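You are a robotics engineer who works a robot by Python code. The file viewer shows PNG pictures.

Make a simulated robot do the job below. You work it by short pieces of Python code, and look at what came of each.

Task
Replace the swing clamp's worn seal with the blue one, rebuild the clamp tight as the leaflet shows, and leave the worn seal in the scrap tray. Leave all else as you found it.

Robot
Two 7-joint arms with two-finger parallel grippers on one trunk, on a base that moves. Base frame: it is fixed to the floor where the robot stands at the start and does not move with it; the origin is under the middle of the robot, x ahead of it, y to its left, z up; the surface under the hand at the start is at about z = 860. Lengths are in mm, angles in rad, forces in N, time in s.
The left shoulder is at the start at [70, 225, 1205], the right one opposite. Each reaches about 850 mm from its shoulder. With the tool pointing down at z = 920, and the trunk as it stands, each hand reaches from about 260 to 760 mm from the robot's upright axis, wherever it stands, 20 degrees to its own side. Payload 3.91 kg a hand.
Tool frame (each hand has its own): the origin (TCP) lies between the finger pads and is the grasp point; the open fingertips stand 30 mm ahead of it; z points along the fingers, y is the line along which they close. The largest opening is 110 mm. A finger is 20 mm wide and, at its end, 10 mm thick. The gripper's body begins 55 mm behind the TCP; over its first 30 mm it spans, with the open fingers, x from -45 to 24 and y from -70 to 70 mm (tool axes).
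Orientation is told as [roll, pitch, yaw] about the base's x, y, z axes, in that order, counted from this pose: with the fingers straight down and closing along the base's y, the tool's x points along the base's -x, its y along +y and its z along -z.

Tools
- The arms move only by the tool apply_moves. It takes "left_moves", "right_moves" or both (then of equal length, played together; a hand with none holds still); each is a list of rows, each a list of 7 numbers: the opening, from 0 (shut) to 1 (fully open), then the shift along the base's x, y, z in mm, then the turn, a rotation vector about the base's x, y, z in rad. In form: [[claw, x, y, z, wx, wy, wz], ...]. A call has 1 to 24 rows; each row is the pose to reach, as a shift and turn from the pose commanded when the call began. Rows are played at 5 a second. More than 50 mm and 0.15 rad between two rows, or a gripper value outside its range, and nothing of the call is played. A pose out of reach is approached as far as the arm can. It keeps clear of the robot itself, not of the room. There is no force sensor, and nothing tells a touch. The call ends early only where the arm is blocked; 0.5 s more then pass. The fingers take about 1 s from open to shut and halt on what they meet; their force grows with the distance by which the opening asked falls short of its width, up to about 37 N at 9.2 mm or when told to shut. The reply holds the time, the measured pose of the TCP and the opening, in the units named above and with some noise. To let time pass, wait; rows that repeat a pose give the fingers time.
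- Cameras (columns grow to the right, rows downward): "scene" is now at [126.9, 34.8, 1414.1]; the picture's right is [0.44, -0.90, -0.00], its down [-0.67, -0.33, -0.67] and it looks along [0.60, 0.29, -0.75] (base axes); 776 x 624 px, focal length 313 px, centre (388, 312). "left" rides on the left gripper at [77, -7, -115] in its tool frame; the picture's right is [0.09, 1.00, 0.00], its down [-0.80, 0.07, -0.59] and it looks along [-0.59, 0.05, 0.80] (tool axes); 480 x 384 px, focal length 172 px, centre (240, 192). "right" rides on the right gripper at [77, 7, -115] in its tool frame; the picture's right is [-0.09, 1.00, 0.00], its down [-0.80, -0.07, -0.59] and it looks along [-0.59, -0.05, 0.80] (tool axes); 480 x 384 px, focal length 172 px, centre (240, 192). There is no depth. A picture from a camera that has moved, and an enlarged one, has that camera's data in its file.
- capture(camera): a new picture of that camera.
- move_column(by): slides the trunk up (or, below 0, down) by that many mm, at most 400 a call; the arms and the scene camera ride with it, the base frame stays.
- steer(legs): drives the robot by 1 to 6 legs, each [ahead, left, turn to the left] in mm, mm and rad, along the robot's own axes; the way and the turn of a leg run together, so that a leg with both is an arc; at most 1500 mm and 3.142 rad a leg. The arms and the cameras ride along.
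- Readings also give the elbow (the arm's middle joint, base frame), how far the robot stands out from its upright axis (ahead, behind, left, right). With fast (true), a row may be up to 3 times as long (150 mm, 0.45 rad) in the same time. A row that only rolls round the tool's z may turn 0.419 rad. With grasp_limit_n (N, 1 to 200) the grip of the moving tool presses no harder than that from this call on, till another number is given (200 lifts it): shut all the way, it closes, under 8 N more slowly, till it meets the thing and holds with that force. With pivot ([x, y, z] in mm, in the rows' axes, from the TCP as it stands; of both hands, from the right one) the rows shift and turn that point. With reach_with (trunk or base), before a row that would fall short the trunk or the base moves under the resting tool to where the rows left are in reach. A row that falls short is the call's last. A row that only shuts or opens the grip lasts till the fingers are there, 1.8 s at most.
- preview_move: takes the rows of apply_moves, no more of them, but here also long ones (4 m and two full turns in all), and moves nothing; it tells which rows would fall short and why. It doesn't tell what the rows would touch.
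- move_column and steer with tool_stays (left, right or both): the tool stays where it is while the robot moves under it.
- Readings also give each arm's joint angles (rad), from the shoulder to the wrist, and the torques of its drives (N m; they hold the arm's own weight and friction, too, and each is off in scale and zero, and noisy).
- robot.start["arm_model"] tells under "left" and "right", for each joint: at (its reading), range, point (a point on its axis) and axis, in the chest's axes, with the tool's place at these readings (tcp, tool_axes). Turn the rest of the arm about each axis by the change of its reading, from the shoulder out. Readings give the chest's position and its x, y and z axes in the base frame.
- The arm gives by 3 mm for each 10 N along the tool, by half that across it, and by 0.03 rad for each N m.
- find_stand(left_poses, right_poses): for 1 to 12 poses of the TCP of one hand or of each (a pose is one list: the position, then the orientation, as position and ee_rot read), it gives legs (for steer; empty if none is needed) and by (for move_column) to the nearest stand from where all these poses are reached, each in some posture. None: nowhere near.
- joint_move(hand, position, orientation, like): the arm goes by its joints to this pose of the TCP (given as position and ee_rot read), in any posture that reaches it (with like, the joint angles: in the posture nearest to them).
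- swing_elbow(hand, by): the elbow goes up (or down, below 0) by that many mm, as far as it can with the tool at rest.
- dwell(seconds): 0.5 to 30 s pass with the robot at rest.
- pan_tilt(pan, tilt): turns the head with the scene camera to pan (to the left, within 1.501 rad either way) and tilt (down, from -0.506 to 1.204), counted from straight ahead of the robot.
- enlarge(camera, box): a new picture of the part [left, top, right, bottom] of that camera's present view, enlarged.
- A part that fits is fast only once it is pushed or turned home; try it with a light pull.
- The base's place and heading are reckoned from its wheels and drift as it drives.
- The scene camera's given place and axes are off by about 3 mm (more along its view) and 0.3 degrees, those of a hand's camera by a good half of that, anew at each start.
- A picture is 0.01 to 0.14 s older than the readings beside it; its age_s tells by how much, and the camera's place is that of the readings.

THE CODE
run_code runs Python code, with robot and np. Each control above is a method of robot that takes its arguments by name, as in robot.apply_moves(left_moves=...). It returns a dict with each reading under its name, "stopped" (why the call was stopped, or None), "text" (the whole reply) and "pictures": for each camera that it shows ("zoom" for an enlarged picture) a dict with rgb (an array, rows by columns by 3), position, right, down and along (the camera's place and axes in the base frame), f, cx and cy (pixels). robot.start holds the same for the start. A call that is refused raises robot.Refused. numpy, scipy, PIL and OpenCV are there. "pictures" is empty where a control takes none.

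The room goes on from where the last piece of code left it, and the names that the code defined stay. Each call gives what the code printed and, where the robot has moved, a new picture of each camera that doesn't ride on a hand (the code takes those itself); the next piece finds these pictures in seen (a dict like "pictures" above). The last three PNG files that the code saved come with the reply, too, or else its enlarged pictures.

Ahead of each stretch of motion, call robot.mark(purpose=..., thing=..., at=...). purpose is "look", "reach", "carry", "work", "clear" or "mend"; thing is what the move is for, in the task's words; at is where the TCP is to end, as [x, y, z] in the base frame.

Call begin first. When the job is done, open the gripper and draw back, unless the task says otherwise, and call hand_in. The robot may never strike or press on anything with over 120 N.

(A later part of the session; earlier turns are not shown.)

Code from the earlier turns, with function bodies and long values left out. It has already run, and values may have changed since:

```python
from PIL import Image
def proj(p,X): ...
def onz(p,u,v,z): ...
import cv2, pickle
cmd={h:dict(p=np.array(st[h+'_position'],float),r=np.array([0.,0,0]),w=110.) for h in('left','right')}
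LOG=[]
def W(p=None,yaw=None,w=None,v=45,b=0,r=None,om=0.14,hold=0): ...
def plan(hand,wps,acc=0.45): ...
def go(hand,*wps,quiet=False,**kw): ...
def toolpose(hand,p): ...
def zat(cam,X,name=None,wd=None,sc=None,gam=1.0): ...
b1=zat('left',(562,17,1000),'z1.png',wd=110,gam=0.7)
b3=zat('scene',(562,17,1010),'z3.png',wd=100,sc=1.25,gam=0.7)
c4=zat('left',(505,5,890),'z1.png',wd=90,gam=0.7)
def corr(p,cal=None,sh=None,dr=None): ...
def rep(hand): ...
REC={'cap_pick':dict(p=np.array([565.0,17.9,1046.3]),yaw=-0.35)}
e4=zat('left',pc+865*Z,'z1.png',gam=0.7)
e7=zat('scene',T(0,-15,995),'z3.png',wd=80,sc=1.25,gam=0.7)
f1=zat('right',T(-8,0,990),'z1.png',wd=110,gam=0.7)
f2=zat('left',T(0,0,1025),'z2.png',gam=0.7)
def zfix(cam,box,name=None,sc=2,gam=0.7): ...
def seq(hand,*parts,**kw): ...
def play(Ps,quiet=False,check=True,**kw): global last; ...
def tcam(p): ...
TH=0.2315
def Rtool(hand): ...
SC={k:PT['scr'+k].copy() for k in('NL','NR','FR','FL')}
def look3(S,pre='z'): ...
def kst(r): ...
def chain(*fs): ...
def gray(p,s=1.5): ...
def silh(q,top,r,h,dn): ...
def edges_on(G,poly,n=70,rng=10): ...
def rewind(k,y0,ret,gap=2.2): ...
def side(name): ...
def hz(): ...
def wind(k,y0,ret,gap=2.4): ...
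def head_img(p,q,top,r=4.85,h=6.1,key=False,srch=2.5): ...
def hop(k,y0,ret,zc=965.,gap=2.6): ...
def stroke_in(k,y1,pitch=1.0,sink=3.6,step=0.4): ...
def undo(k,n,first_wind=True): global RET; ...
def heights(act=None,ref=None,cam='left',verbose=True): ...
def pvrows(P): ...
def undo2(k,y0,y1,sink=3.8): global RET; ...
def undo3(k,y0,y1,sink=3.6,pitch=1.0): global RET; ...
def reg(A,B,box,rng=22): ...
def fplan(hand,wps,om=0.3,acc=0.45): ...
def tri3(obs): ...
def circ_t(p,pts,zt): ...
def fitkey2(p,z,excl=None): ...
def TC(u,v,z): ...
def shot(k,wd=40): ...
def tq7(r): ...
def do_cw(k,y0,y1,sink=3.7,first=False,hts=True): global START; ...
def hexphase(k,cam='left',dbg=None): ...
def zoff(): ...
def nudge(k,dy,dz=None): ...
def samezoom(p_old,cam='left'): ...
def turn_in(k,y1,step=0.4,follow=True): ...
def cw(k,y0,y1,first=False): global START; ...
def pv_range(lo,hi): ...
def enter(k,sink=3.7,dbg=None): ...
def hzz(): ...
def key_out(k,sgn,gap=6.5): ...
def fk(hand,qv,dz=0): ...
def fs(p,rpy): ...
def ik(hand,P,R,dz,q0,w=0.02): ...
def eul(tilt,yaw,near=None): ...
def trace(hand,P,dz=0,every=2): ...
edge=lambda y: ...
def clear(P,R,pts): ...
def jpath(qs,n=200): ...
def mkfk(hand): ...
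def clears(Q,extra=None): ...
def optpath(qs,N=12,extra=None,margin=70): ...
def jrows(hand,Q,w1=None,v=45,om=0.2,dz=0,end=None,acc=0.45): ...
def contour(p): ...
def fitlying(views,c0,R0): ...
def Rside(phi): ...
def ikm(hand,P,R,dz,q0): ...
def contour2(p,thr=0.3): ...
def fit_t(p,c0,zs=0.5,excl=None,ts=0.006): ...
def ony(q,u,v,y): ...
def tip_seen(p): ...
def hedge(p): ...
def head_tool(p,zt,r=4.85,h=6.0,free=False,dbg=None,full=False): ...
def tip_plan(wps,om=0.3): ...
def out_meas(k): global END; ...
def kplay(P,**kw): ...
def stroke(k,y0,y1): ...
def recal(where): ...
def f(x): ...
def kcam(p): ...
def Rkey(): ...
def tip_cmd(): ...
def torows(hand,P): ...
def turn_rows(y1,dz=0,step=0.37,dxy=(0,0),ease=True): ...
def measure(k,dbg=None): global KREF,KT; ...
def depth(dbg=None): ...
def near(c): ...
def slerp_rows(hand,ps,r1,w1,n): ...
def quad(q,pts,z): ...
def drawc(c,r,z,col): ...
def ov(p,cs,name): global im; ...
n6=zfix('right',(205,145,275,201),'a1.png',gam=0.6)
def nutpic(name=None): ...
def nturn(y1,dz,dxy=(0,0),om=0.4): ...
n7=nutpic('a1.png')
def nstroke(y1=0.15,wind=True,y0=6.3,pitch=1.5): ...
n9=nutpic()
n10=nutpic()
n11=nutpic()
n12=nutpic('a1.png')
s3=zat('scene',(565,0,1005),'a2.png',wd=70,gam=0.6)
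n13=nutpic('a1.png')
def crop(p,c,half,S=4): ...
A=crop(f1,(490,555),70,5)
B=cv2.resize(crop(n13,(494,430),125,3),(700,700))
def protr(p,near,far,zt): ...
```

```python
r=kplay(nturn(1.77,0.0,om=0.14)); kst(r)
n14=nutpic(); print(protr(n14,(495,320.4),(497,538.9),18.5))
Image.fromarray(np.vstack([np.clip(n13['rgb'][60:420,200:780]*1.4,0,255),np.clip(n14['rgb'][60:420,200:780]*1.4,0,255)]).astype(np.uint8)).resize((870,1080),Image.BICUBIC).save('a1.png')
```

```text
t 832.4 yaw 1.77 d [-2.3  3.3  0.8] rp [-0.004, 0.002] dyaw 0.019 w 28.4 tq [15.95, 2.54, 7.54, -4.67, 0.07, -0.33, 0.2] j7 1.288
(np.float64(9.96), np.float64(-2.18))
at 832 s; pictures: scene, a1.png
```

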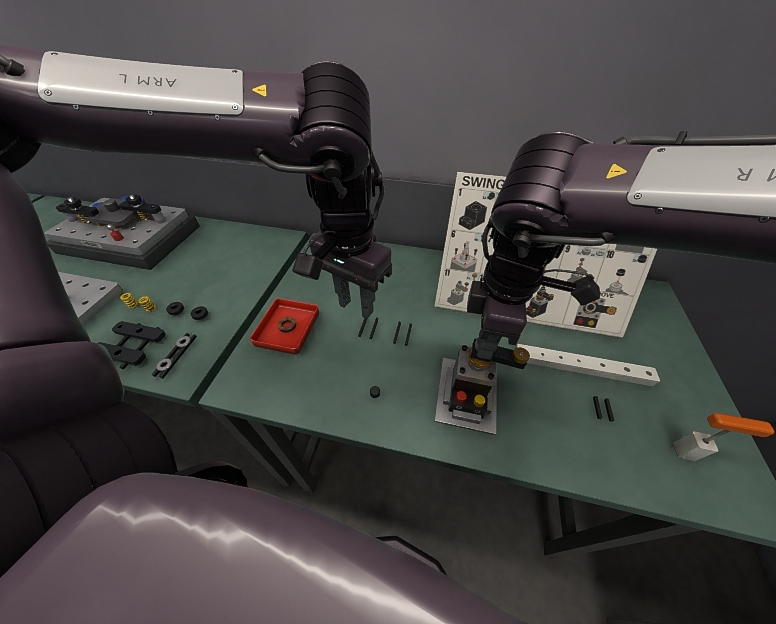

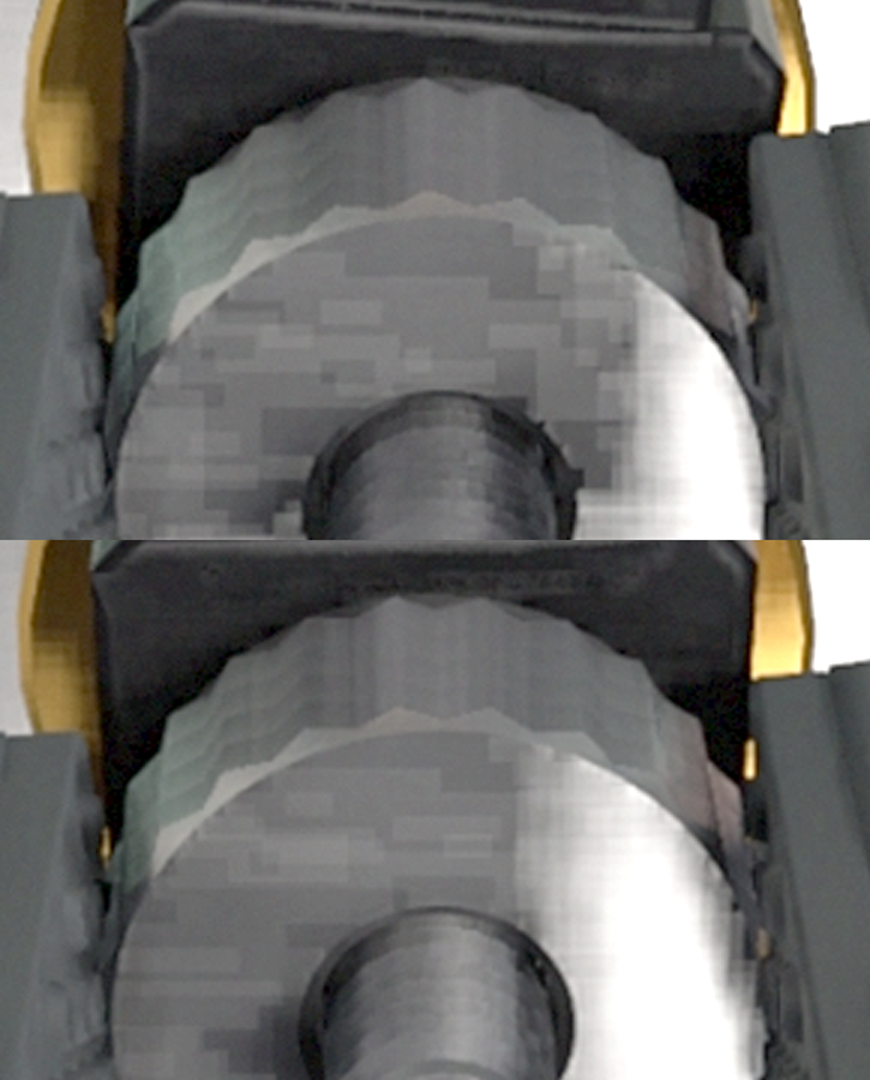

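```python
for i in range(0,7): c_,r_=LOG[i]; print(i,r_['t'],c_['left']['p'].round(1),r_['left_position'],r_['left_ee_rot'],r_['left_gripper_width'],r_['left_joint torques'])
c=cmd['right']['p'].copy(); CP=np.array(REC['cap_put']['p'])
robot.mark(purpose='clear',thing='knurled nut',at=[525.,-190.,1085.])
r=seq('right',('g',42),quiet=True)
robot.mark(purpose='reach',thing='black cap',at=[float(x) for x in CP])
PR_=plan('right',[W(c+[0,0,48],v=25,b=14),W((525,-190,1085),w=60,v=35)])
PL_=plan('left',[W((CP[0]+4,CP[1]+4,985),yaw=-0.3,b=30,v=22),W((CP[0],CP[1],938),yaw=-0.35,w=34,v=18)]); print(len(PR_),len(PL_))
r=play({'left':PL_,'right':PR_}); rep('left')
cl=zat('left',np.r_[CP[:2],870],'a1.png',wd=70,sc=2,gam=0.6)
s5=zat('scene',(565,0,1000),'a2.png',wd=80,gam=0.6)
Image.fromarray(np.hstack([c4['rgb'],e4['rgb']])).resize((1440,576)).save('a3.png')
```

```text
0 12.7 [ 562.5   17.  1072. ] [560.5, 16.1, 1071.7] [0.004, 0.0, -0.346] 40.3 [15.24, 2.87, 6.12, -5.26, -0.02, -0.06, 0.0]
1 13.6 [ 565.    17.9 1046.3] [563.0, 17.0, 1047.3] [-0.001, -0.002, -0.348] 34.1 [14.95, 2.78, 6.69, -5.0, 0.07, -0.1, 0.02]
2 14.6 [ 565.    17.9 1046.3] [562.8, 17.3, 1047.6] [-0.001, -0.002, -0.348] 18.8 [14.93, 2.73, 6.13, -5.23, -0.06, -0.04, 0.02]
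3 15.4 [ 565.    17.9 1052.3] [562.9, 19.6, 1054.0] [-0.001, -0.004, -0.348] 18.8 [14.61, 1.97, 5.93, -5.55, -0.04, 0.1, -0.04]
4 18.4 [471.6 174.4 898. ] [469.6, 174.8, 900.1] [-0.001, -0.002, -0.348] 18.8 [11.69, -1.86, 6.69, -1.5, -0.03, 0.01, 0.01]
5 19.2 [471.6 174.4 891.7] [470.6, 175.3, 895.0] [-0.001, -0.002, -0.348] 18.8 [11.23, -2.36, 6.26, -1.38, 0.14, 0.11, 0.05]
6 20.0 [471.6 174.4 891.7] [470.0, 173.9, 893.8] [-0.001, 0.0, -0.348] 32.1 [12.45, -1.43, 6.33, -0.79, 0.04, 0.01, 0.01]
10 9
left t 837.2 p [469.6, 175.2, 939.6] d [-2.   0.8  1.6] rot [-0.003, 0.003, -0.354] w 35.0 
   q [2.115, 0.798, -2.231, 2.232, -1.148, 0.143, 2.56] tq [12.14, -2.08, 6.22, -2.18, 0.02, 0.0, 0.03]
right t 837.2 p [526.2, -188.0, 1085.8] d [1.2 2.  0.8] rot [0.001, -0.005, 1.77] w 60.3 
   q [2.419, 0.691, -2.142, 2.012, -1.318, 0.572, 1.011] tq [13.28, -2.64, 7.27, -3.41, -0.23, -0.09, -0.25]
left cam-TCP [469.51 174.31 938.54] minus cmd [-2.04 -0.04  0.54] rp [-2.3  1.8] dyaw -3.8
at 837 s; pictures: scene, a1.png, a2.png, a3.png
```

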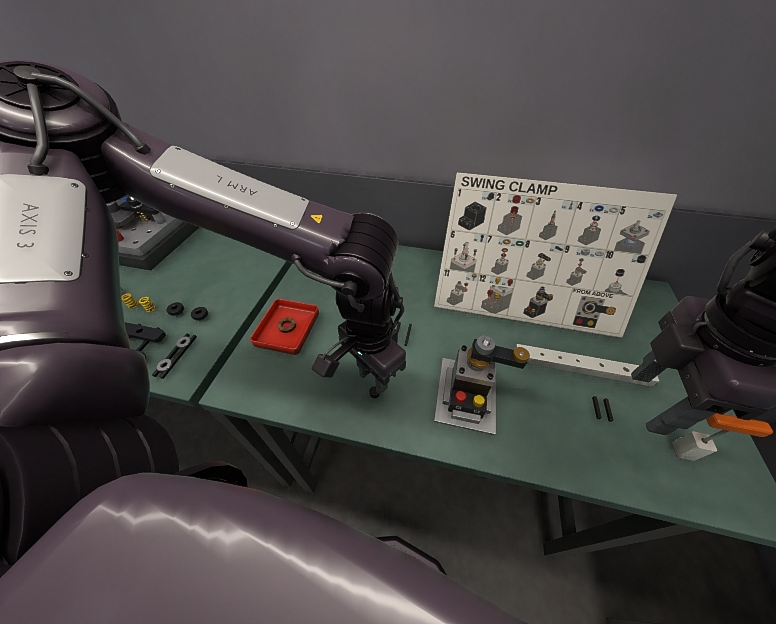

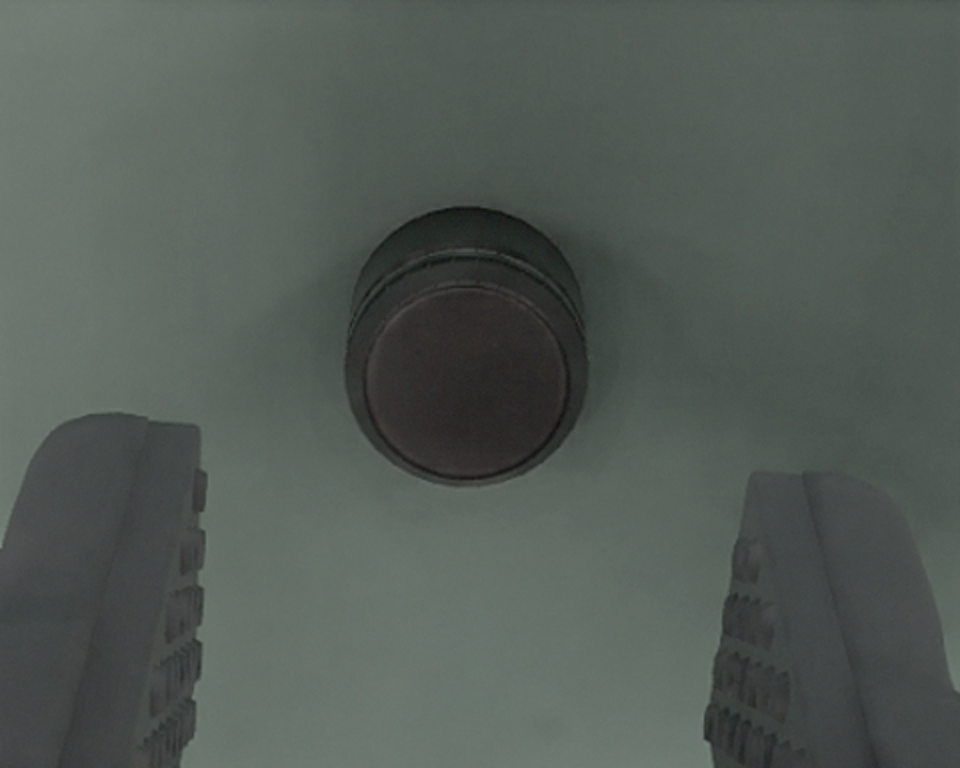

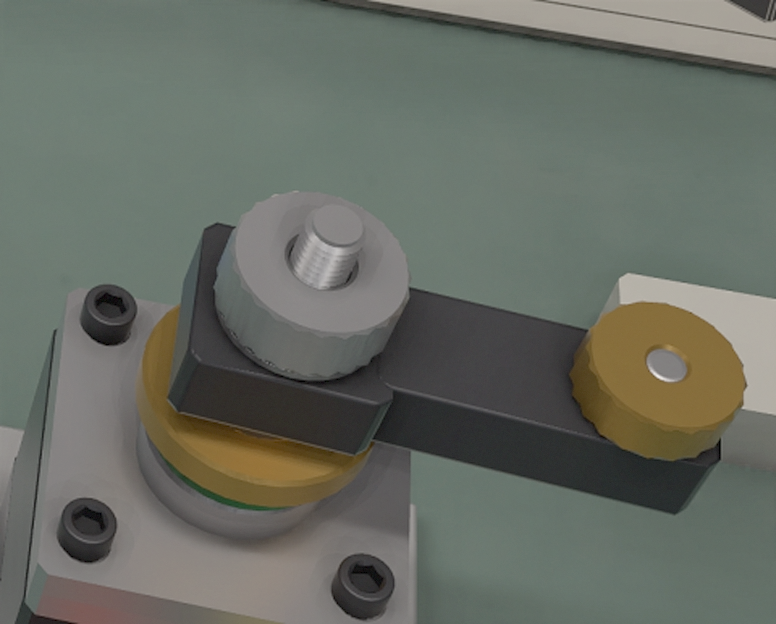

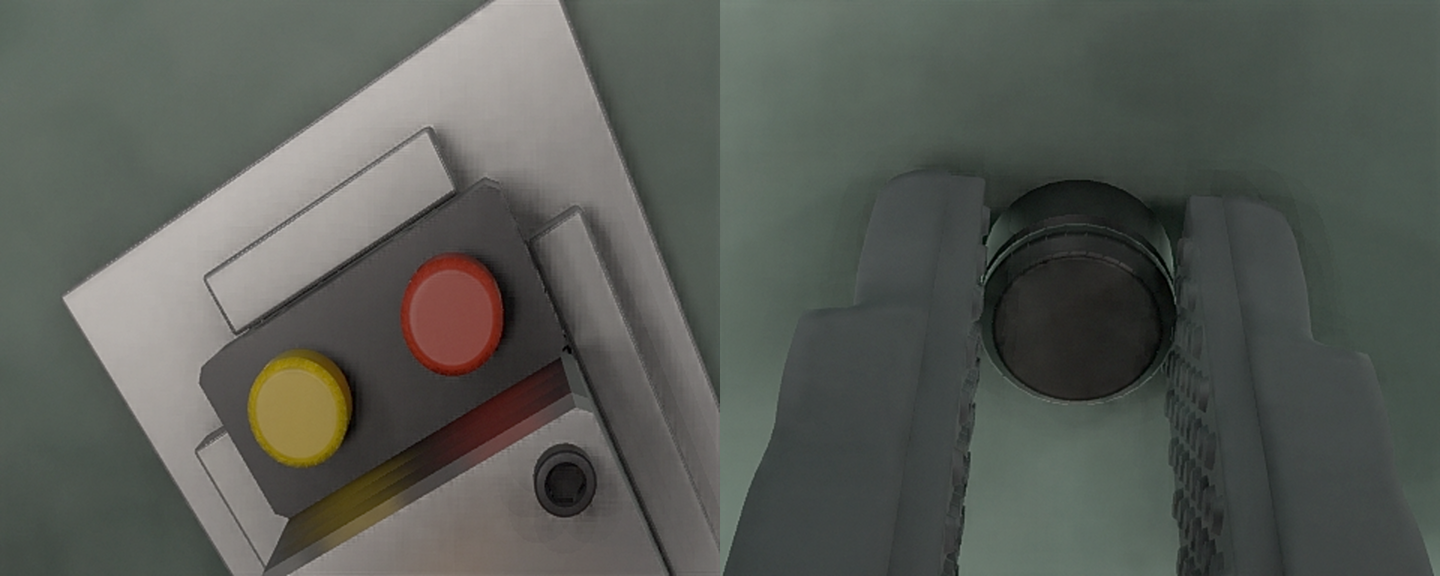

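```python
zl=939.0
for ztop in (874.3,875.3): print(ztop,'flat',circ_t(cl,[(365,380),(567,385),(467,287),(467,476)],zl-ztop),'widest',circ_t(cl,[(345,370),(589,374),(466,487)],zl-ztop+2))
q=tcam(cl); print('bottom near edge',onz(q,469,206,zl-860).round(2))
qs=corr(s5,sh=np.zeros(6)); o3=np.mean([onz(qs,*uv,955.2)-SC[k_] for k_,uv in (('FL',(111,305)),('NL',(90,520)),('NR',(366,577)))],0); print(o3)
ST=onz(qs,338,225,1022.3)-o3; print('stud',ST.round(2))
kn=onz(qs,667,365,1008.0)-o3; print('knob',kn.round(1),'arm direction',np.arctan2(*(kn-ST)[[1,0]])+np.pi/2,'clamp',TH)
qs=corr(e7,sh=np.zeros(6)); o7=np.mean([onz(qs,*uv,955.2)-SC[k_] for k_,uv in (('FL',(146,373)),('NL',(124,643)),('NR',(474,712)))],0)
s7=onz(qs,430.6,250.5,1022.3)-o7; k7=onz(qs,850,408,1008.0)-o7; print('as found',s7.round(1),k7.round(1),np.arctan2(*(k7-s7)[[1,0]])+np.pi/2)
Image.fromarray(b1['rgb']).save('a1.png'); Image.fromarray(b3['rgb']).save('a2.png')
```

```text
874.3 flat (array([-1.68,  0.26,  8.12]), np.float64(0.03)) widest (array([-1.82,  0.36,  9.92]), np.float64(0.0))
875.3 flat (array([-1.25,  0.22,  8.07]), np.float64(0.03)) widest (array([-1.39,  0.32,  9.86]), np.float64(0.0))
bottom near edge [ 7.76 -0.34 79.  ]
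[ 0.446 -0.164 -0.023]
stud [ 562.54   13.81 1022.32]
knob [ 570.3  -41.9 1008. ] arm direction 0.13828593448403148 clamp 0.2315
as found [ 564.7   15.3 1022.3] [ 575.7  -40.4 1008. ] 0.19656359941755097
at 837 s; pictures: a1.png, a2.png
```

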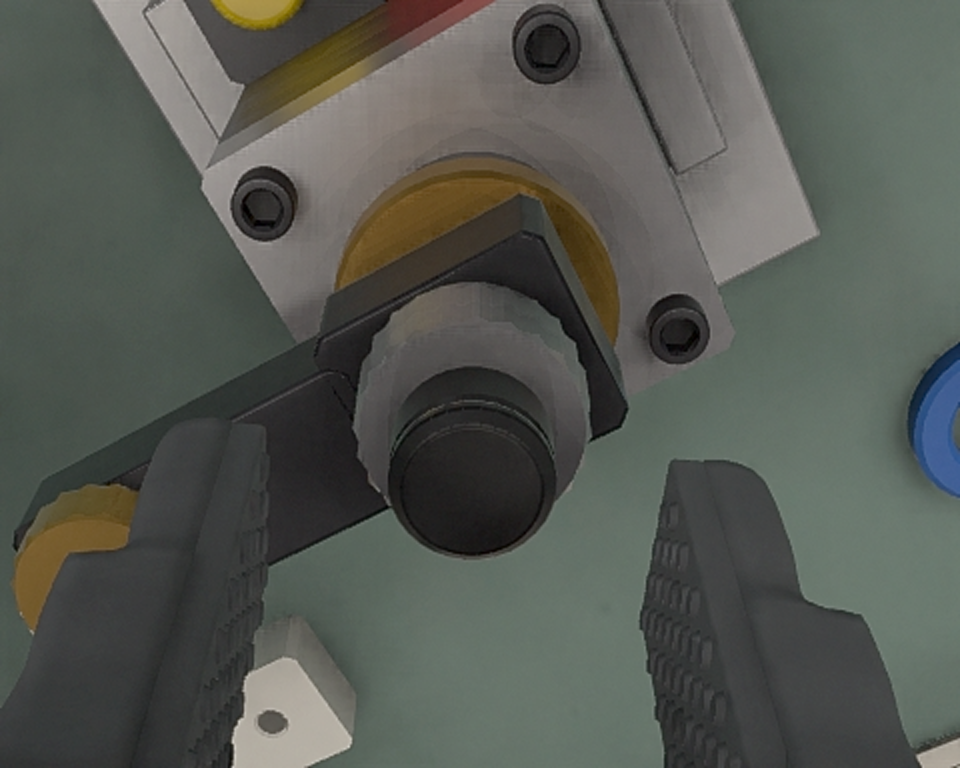

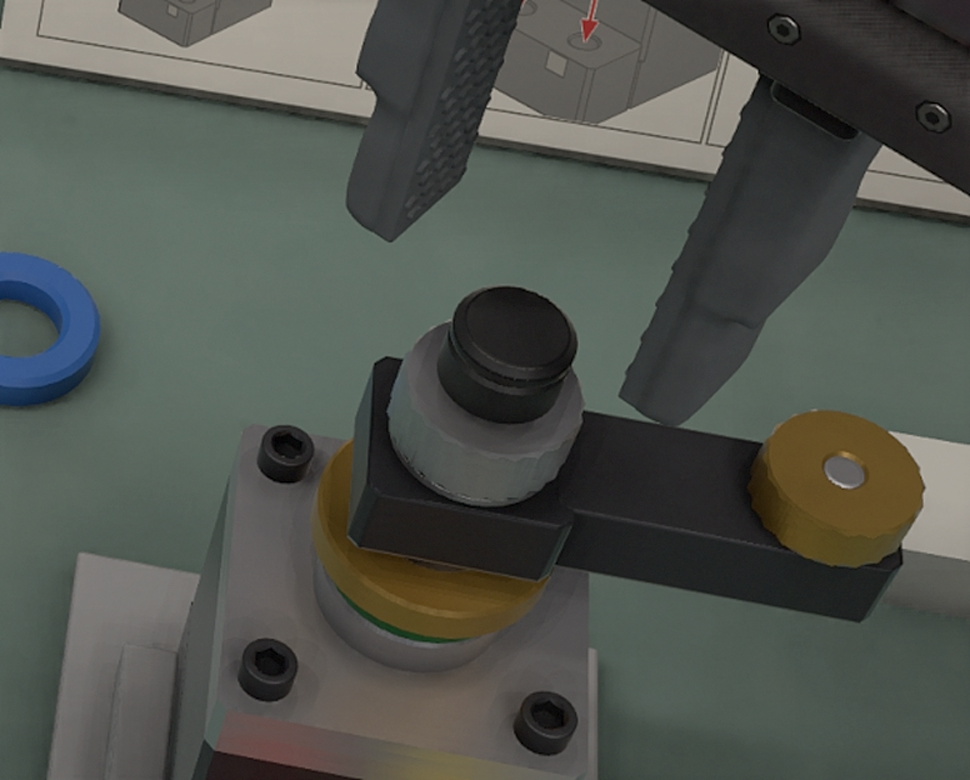

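```python
d=Rtool('left')@np.array([-1.8,0.15,0]); GP=np.r_[cmd['left']['p'][:2]+d[:2],891.4]
r=seq('left',[W(GP+[0,0,14],w=32,v=22),W(GP,w=30,v=9)],('g',0))
if abs(r['left_gripper_width']-18.8)>1.2: raise RuntimeError('grip')
cg=zfix('left',(205,135,275,191),'a1.png',gam=0.5); zg=(toolpose('left',cg)[0][2]+r['left_position'][2])/2; print(zg)
HC=np.array([ST[0]+2.4,ST[1]-0.4,1059.5])
robot.mark(purpose='carry',thing='black cap',at=[float(HC[0]),float(HC[1]),1045.])
r=go('left',W(GP+[0,0,30],v=20),W(GP+[12,-20,185],b=75),W(HC+[0,0,18],b=13),W(HC,v=10)); rep('left')
c1=zfix('left',(205,125,275,181),'a2.png',gam=0.5)
s6=zat('scene',(563,14,1020),'a3.png',wd=50,gam=0.55)
```

```text
left t 839.5 p [470.8, 173.5, 893.3] d [-2.5 -0.4  1.9] rot [0.004, -0.001, -0.354] w 18.9 
   q [1.93, 0.796, -2.199, 2.175, -1.133, 0.0, 2.519] tq [12.53, -1.3, 6.42, -1.03, 0.05, 0.0, 0.01]
892.5360203522221
left t 842.9 p [563.3, 15.6, 1059.5] d [-1.6  2.2  0. ] rot [0.0, -0.003, -0.353] w 18.9 
   q [2.204, 0.232, -1.998, 1.688, -1.23, 0.574, 2.641] tq [16.02, 2.77, 6.72, -4.96, -0.07, -0.05, 0.06]
left cam-TCP [ 561.35   14.23 1059.78] minus cmd [-3.59  0.82  0.28] rp [-1.2 -1.1] dyaw -4.9
at 843 s; pictures: scene, a1.png, a2.png, a3.png
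```

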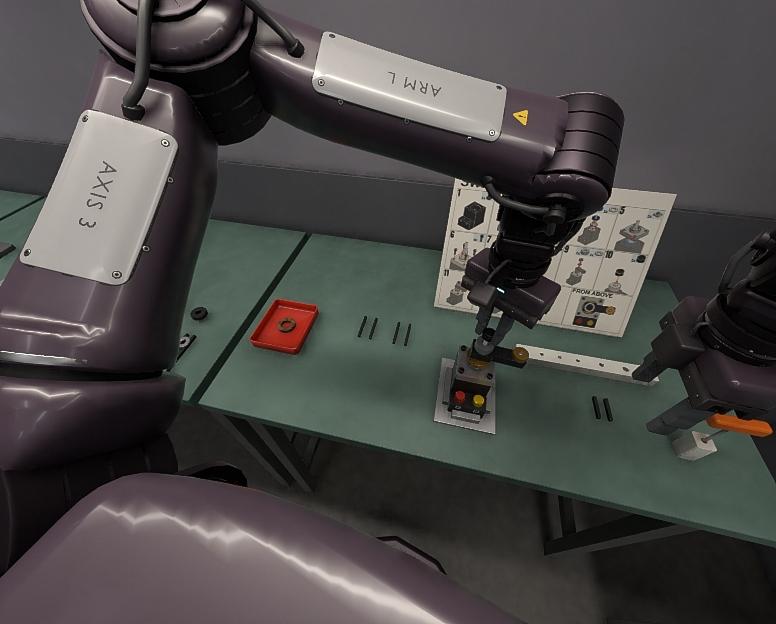

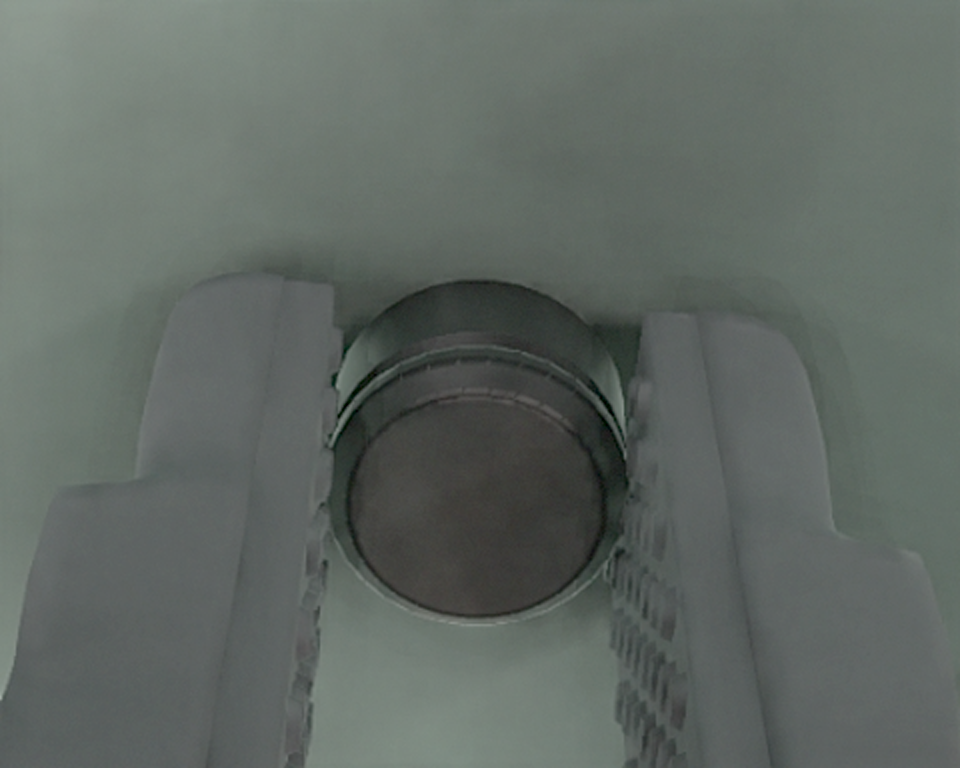

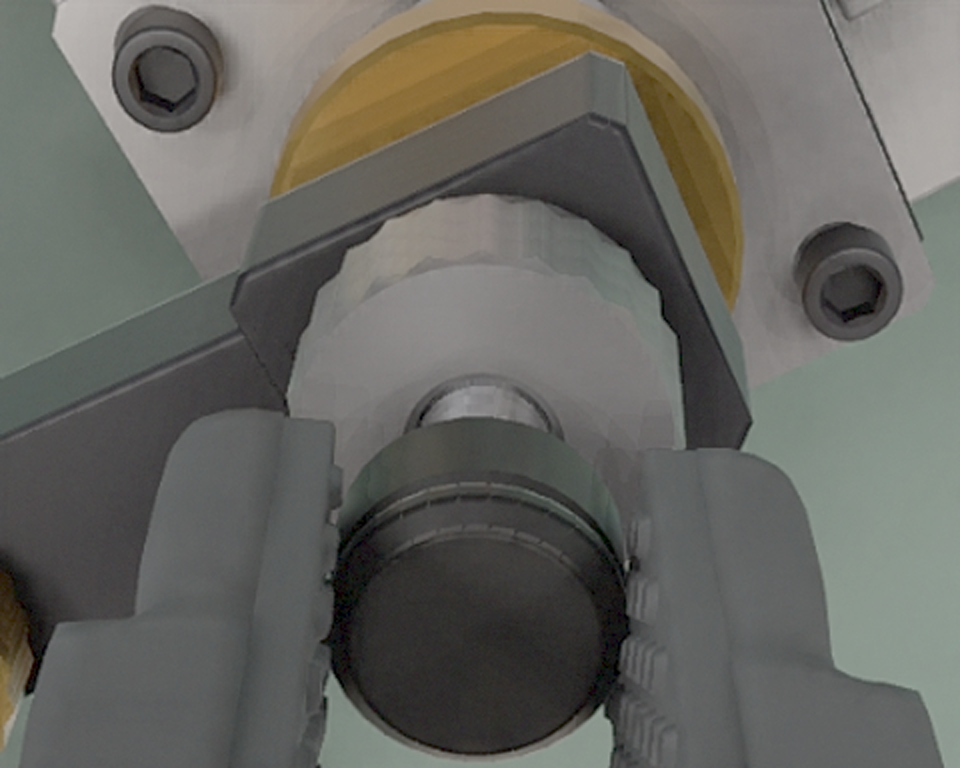

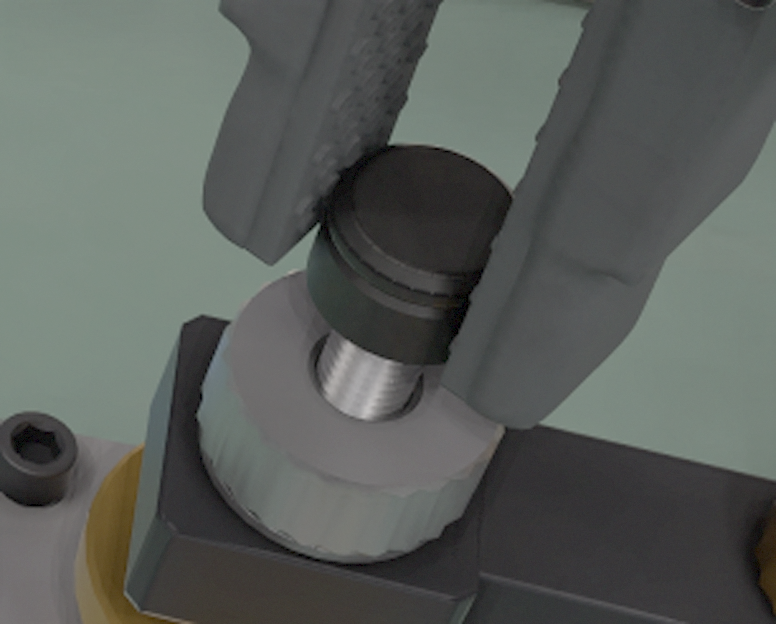

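```python
za=1059.7; q=tcam(c1)
print('cap flat (at grip)',circ_t(cg,[(349,503),(606,508),(478,398),(476,616)],892.5-874.3),'bottom edge',(onz(tcam(cg),480,280,32.3)-[9.95,0,0]).round(2),'now',(onz(q,480,417,32.3)-[9.95,0,0]).round(2))
print('nut flat',circ_t(c1,[(487,263),(340,320),(637,325),(297,400),(677,405)],za-1012.5),'hole',circ_t(c1,[(404,434),(485,375),(563,438),(430,396),(540,398)],za-1012.5))
print('nut bottom edge',(onz(q,487,194,za-1000.2)-[14.7,0,0]).round(2))
print('brass',circ_t(c1,[(274,195),(340,78),(500,12),(690,105),(745,250)],za-973.8))
qs=corr(s6,sh=np.zeros(6)); print('scene: cap flat',onz(qs,430,209,za-18.2).round(2),'nut hole',onz(qs,366,374,1012.5).round(2))
# lean from the hub's top face and nut in the scene picture with both hands clear
qs=corr(s5,sh=np.zeros(6)); print('nut top',onz(qs,321,261,1012.5).round(2),'stud',onz(qs,338,225,1022.4).round(2))
```

```text
cap flat (at grip) (array([-0.36, -0.01,  8.17]), np.float64(0.11)) bottom edge [-0.84 -0.7  32.3 ] now [-0.84 -0.7  32.3 ]
nut flat (array([-0.33,  0.62, 14.49]), np.float64(0.12)) hole (array([-0.47,  0.41,  6.  ]), np.float64(0.09))
nut bottom edge [-0.14 -0.67 59.5 ]
brass (array([-0.45,  2.33, 20.82]), np.float64(0.32))
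scene: cap flat [ 562.     14.05 1041.5 ] nut hole [ 562.81   14.04 1012.5 ]
nut top [ 562.7    14.07 1012.5 ] stud [ 562.9    13.64 1022.4 ]
at 843 s; pictures: none, as the robot has not moved
```

```python
c=cmd['left']['p'].copy(); E_=eul([0.03,0,0],-0.35); H=c+[0.45,-1.05,-4.0]
r=go('left',W(H,r=E_,v=2.5),W(H+[0,0.15,-5],v=2.5),W(np.r_[H[0],H[1]+0.35,1042.5],v=2.5)); Pa=rep('left')
c2=zfix('left',(205,125,275,181),'a1.png',gam=0.5)
s7=zat('scene',(563,14,1020),'a2.png',wd=50,gam=0.55)
```

```text
left t 844.9 p [562.7, 13.8, 1046.8] d [-2.7  1.1  4.3] rot [0.027, 0.008, -0.352] w 18.9 
   q [2.18, 0.201, -2.012, 1.67, -1.236, 0.555, 2.642] tq [12.91, 2.36, 4.77, -4.19, 0.04, -0.31, -0.04]
left cam-TCP [ 563.23   12.93 1046.78] minus cmd [-2.16  0.22  4.28] rp [26.7  9.7] dyaw -2.9
at 846 s; pictures: scene, a1.png, a2.png
```

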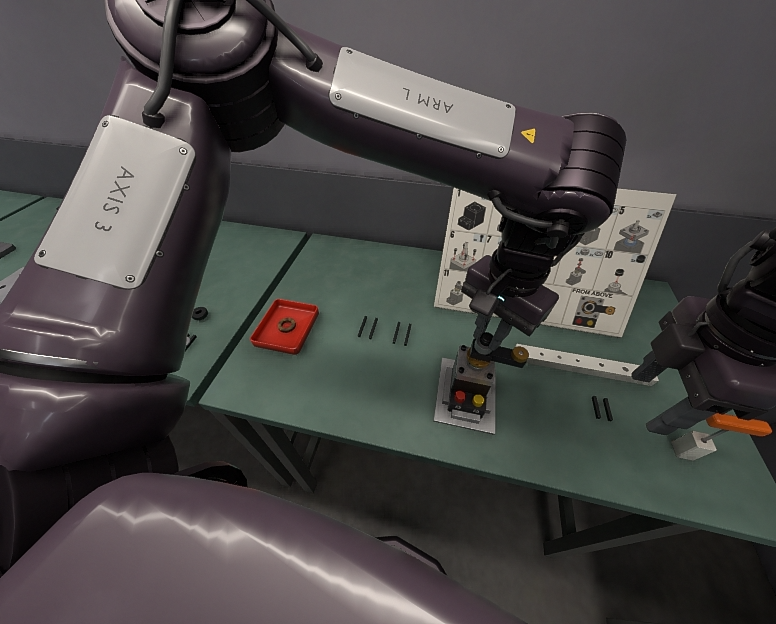

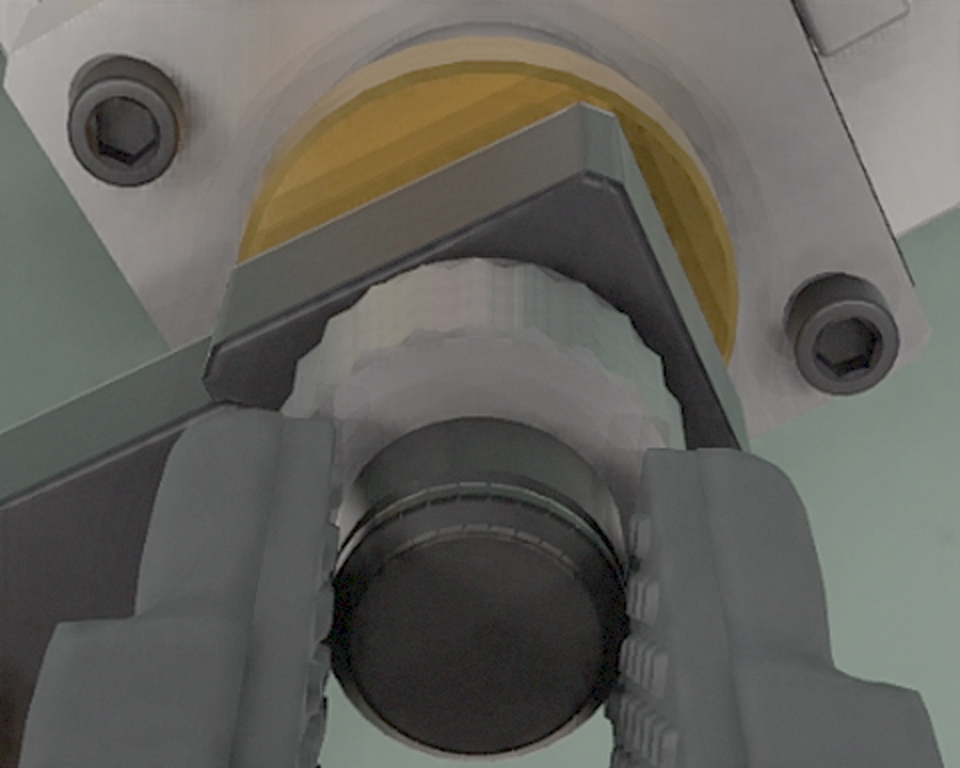

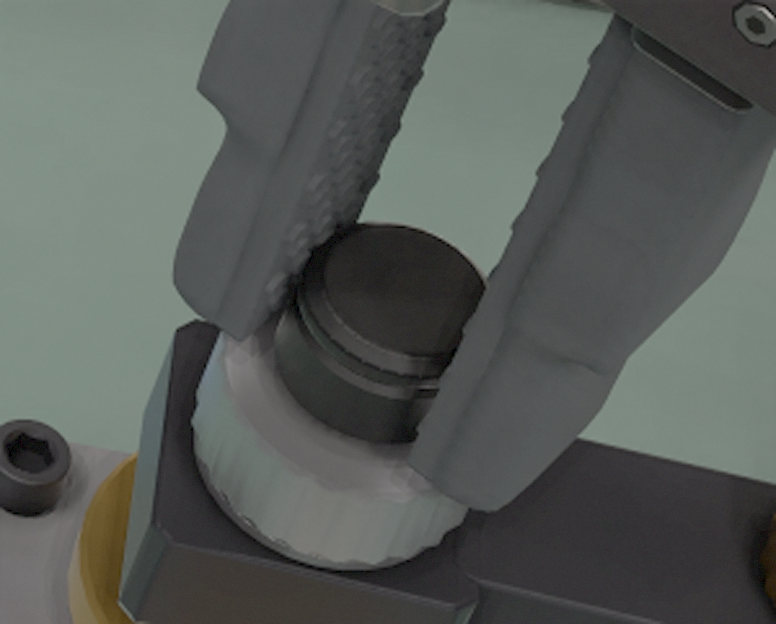

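```python
robot.mark(purpose='work',thing='black cap',at=[563.,14.,1045.])
c=cmd['left']['p'].copy()
r=go('left',W(c+[0,0.1,-3.5],v=1.5)); Pa=rep('left')
c3_=zfix('left',(205,125,275,181),'a1.png',gam=0.5)
s8=zat('scene',(563,14,1020),'a2.png',wd=50,gam=0.55)
print('nut shift px',reg(c2['rgb'],c3_['rgb'],(330,240,640,350)),'cap',reg(c2['rgb'],c3_['rgb'],(370,470,600,600)),'screw',reg(c2['rgb'],c3_['rgb'],(780,270,910,400)))
```

```text
left t 847.1 p [562.5, 13.9, 1046.7] d [-2.9  1.1  7.7] rot [0.025, 0.004, -0.353] w 18.9 
   q [2.178, 0.202, -2.012, 1.674, -1.236, 0.548, 2.644] tq [8.95, -0.01, 3.26, -2.59, 0.27, -0.05, 0.03]
left cam-TCP [ 563.1    13.46 1044.82] minus cmd [-2.3   0.65  5.82] rp [27.2  4. ] dyaw -1.5
nut shift px (array([0.25, 0.25]), 0.99) cap (array([ 0.  , -0.25]), 0.97) screw (array([ 1.  , -2.75]), 0.99)
at 848 s; pictures: scene, a1.png, a2.png
```

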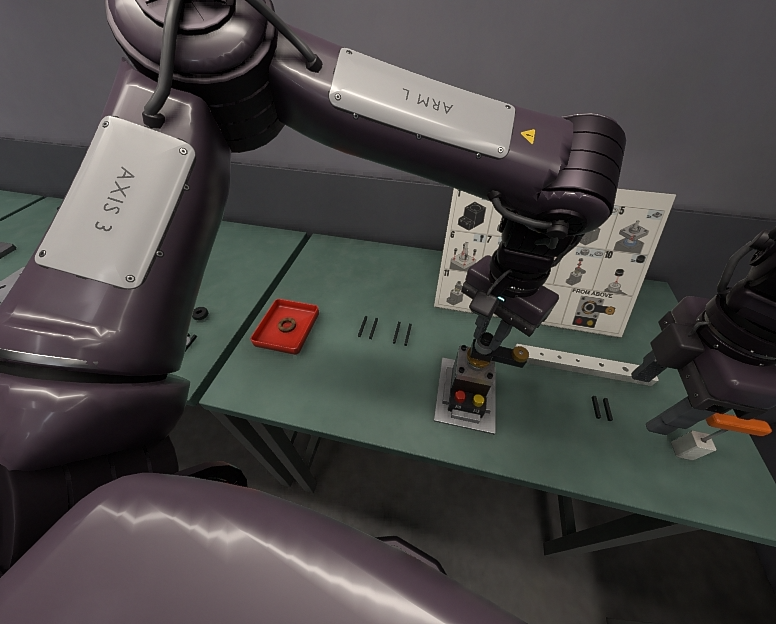

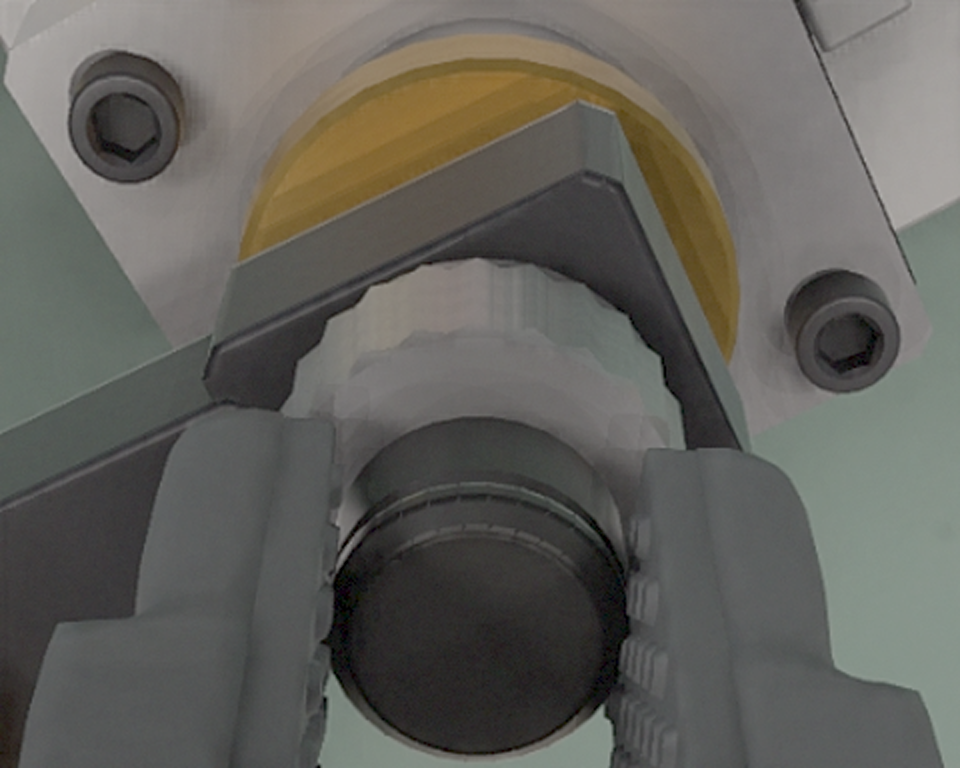

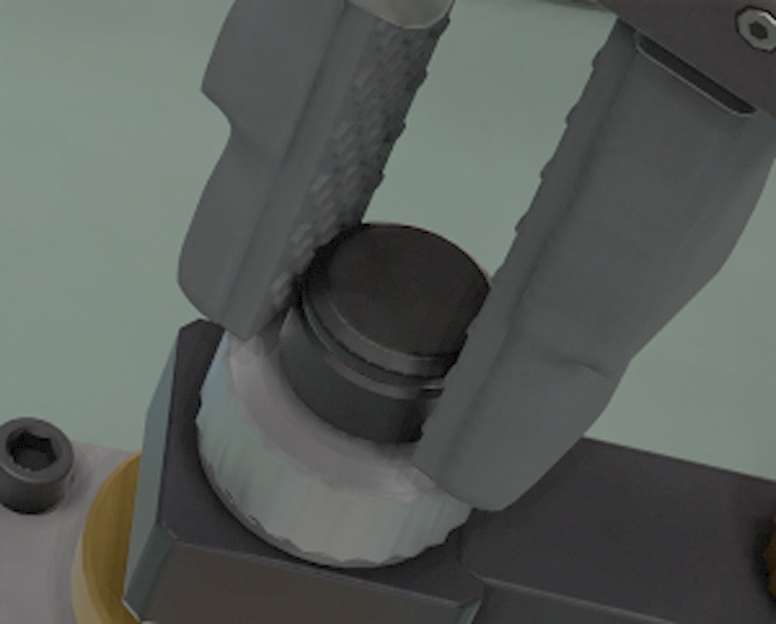

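```python
def capgap(p,za,nb,cb,far):
    q=tcam(dict(p,cam='left')); zn=za-1000.2; cx=onz(q,*nb,zn)[0]-14.7; zs=np.arange(zn-40,zn,0.02)
    zb=zs[np.argmin([abs(onz(q,*cb,z)[0]-9.95-cx) for z in zs])]; zt=zs[np.argmin([abs(onz(q,*far,z)[0]+8.15-cx) for z in zs])]
    return 'cap bottom',round(za-zb,2),'top',round(za-zt,2),'cx',round(cx,2)
print('as found',capgap(b1,toolpose('left',b1)[0][2],(475,283),(476,367),(471,553)))
print('now',capgap(c3_,1046.2,(478,258),(480,417),(476,753)))
A=cv2.resize(np.clip(b1['rgb'][260:580,330:620]*1.5,0,255).astype(np.uint8),None,fx=3,fy=3,interpolation=cv2.INTER_CUBIC)
B=cv2.resize(np.clip(c3_['rgb'][220:768,230:727]*1.3,0,255).astype(np.uint8),(870,960),interpolation=cv2.INTER_CUBIC); Image.fromarray(np.hstack([A,B])).save('a1.png')
A=cv2.resize(np.clip(b3['rgb'][270:530,370:600]*1.6,0,255).astype(np.uint8),None,fx=3.5,fy=3.5,interpolation=cv2.INTER_CUBIC); k_=s8['f']/b3['f']
B=cv2.resize(np.clip(s8['rgb'][195:195+int(260*k_),170:170+int(230*k_)]*1.3,0,255).astype(np.uint8),A.shape[1::-1],interpolation=cv2.INTER_CUBIC); Image.fromarray(np.hstack([A,B])).save('a2.png')
```

```text
as found ('cap bottom', np.float64(1015.36), 'top', np.float64(1027.88), 'cx', np.float64(-3.47))
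now ('cap bottom', np.float64(1015.86), 'top', np.float64(1028.5), 'cx', np.float64(0.06))
at 848 s; pictures: a1.png, a2.png
```

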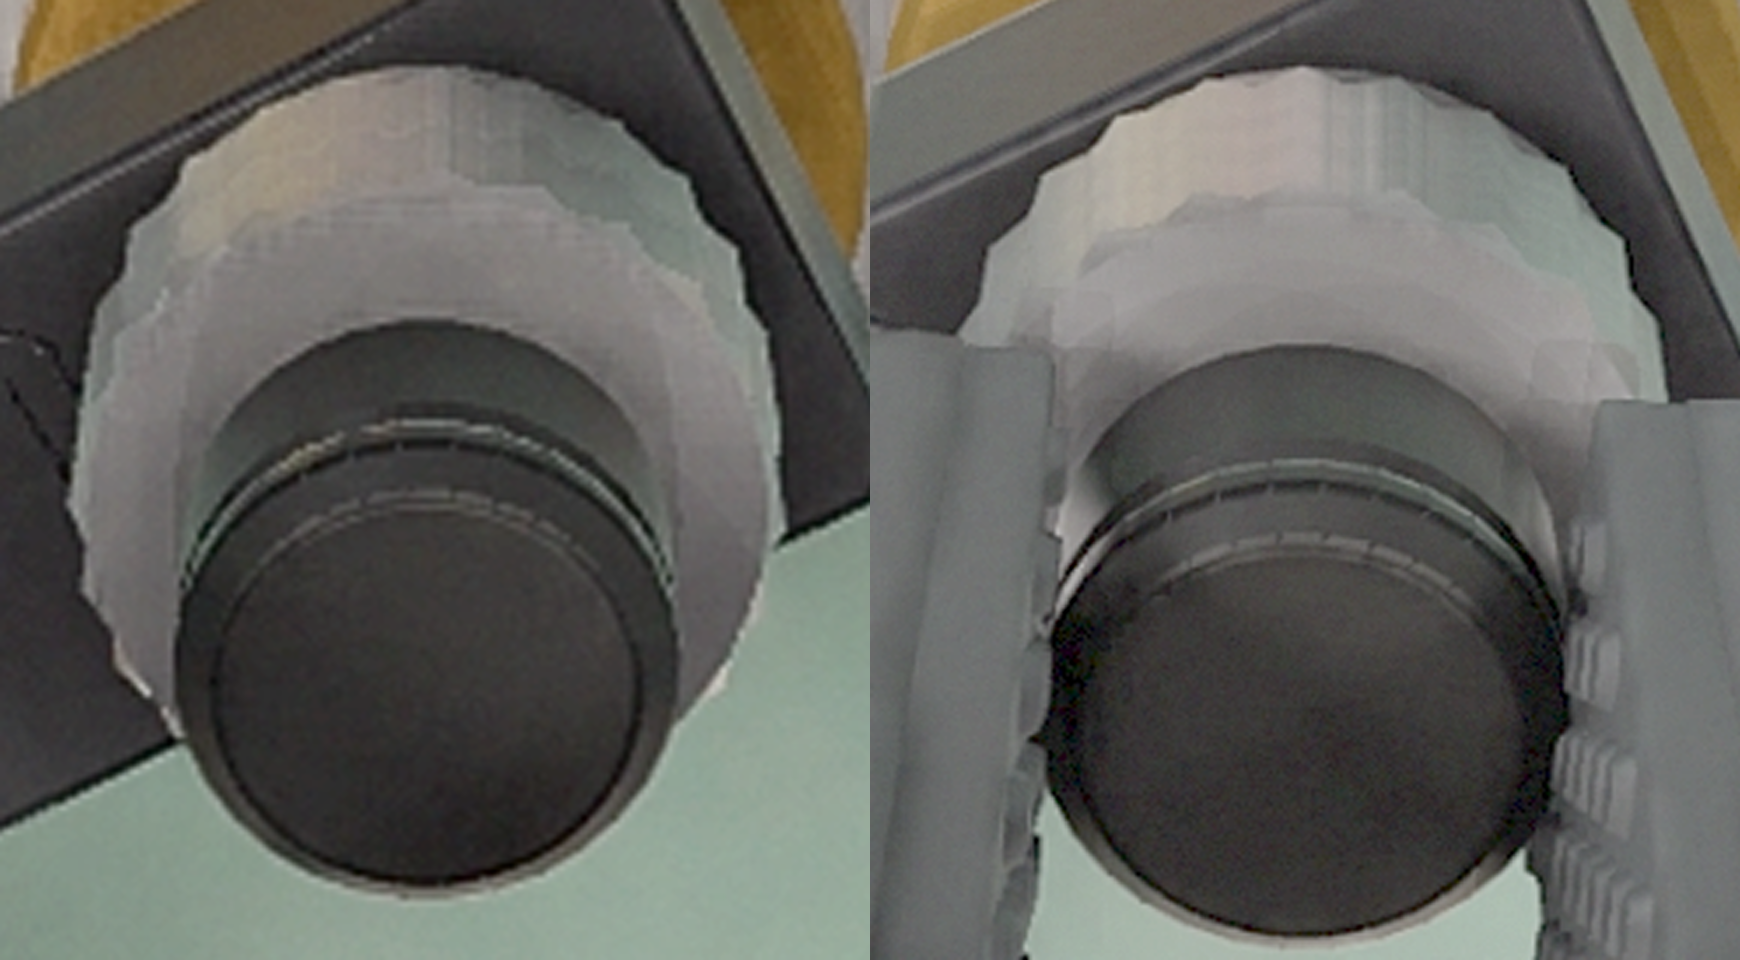

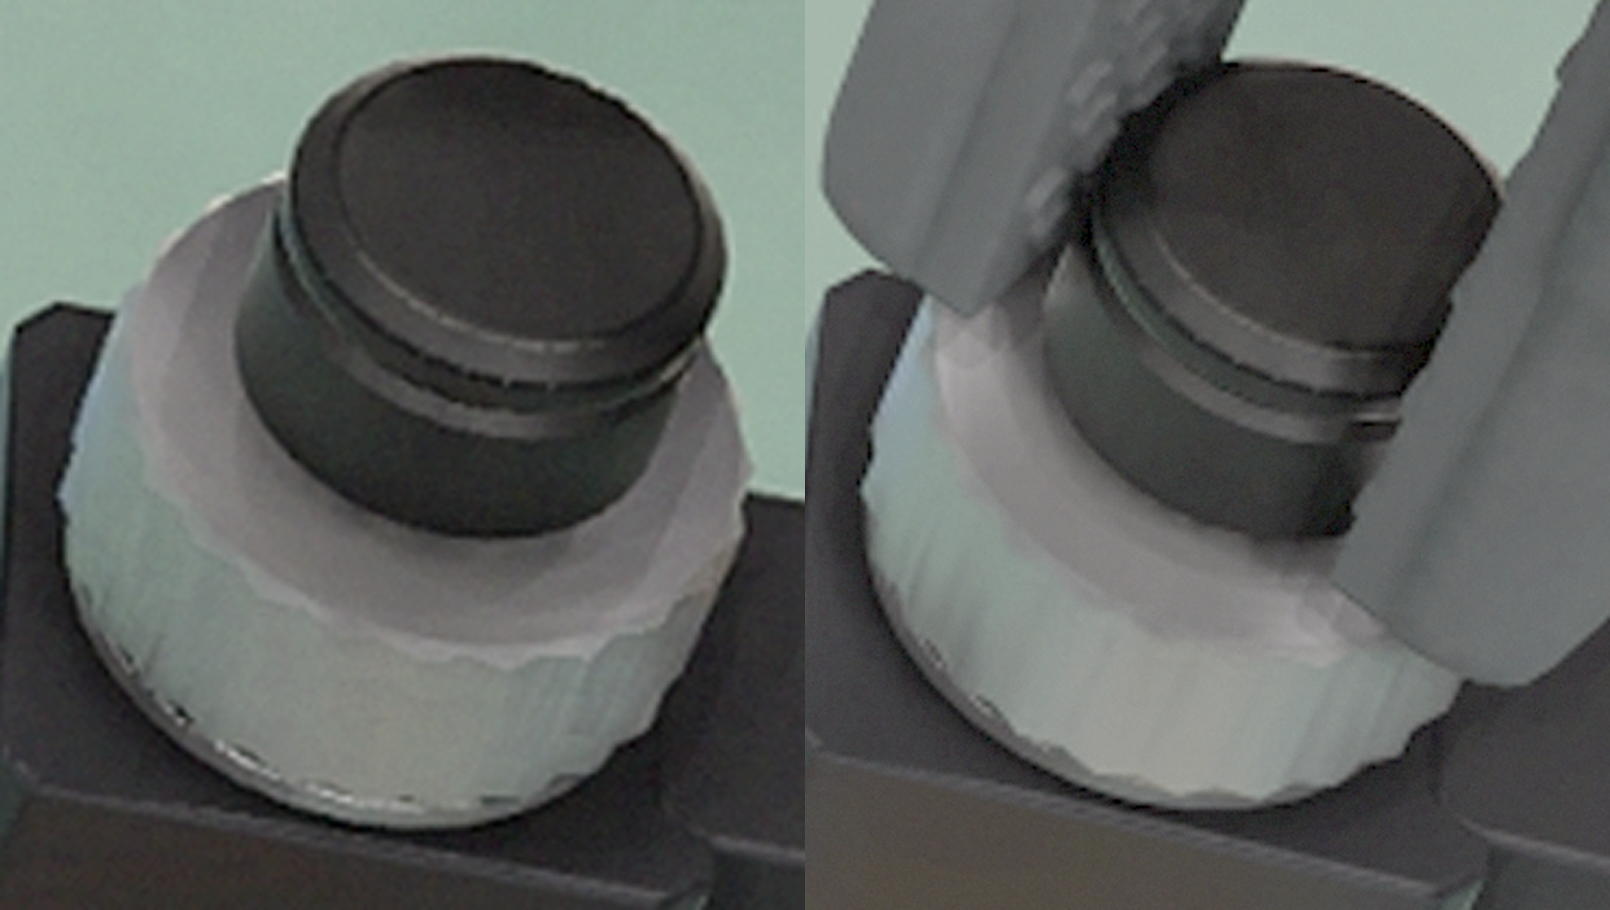

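```python
c=cmd['left']['p'].copy()
r=go('left',W(np.r_[c[0]-0.1,c[1]-0.1,1047.7],v=3.5)); Pa=rep('left')
c4_=zfix('left',(205,125,275,181),'a1.png',gam=0.5)
print('nut shift px',reg(c3_['rgb'],c4_['rgb'],(330,240,640,350)),'cap',reg(c3_['rgb'],c4_['rgb'],(370,470,600,600)),'screw',reg(c3_['rgb'],c4_['rgb'],(780,270,910,400)))
```

```text
left t 848.4 p [562.7, 14.2, 1047.7] d [-2.6  1.5  0. ] rot [0.028, 0.01, -0.354] w 18.9 
   q [2.182, 0.204, -2.007, 1.676, -1.243, 0.553, 2.644] tq [16.82, 2.48, 7.44, -5.9, 0.09, -0.01, -0.04]
left cam-TCP [ 561.97   12.66 1046.81] minus cmd [-3.32 -0.05 -0.89] rp [28.6 10.9] dyaw -3.2
nut shift px (array([-2. ,  3.5]), 0.99) cap (array([ 0.5, -1. ]), 0.97) screw (array([-6.  ,  3.75]), 0.99)
at 848 s; pictures: scene, a1.png
```

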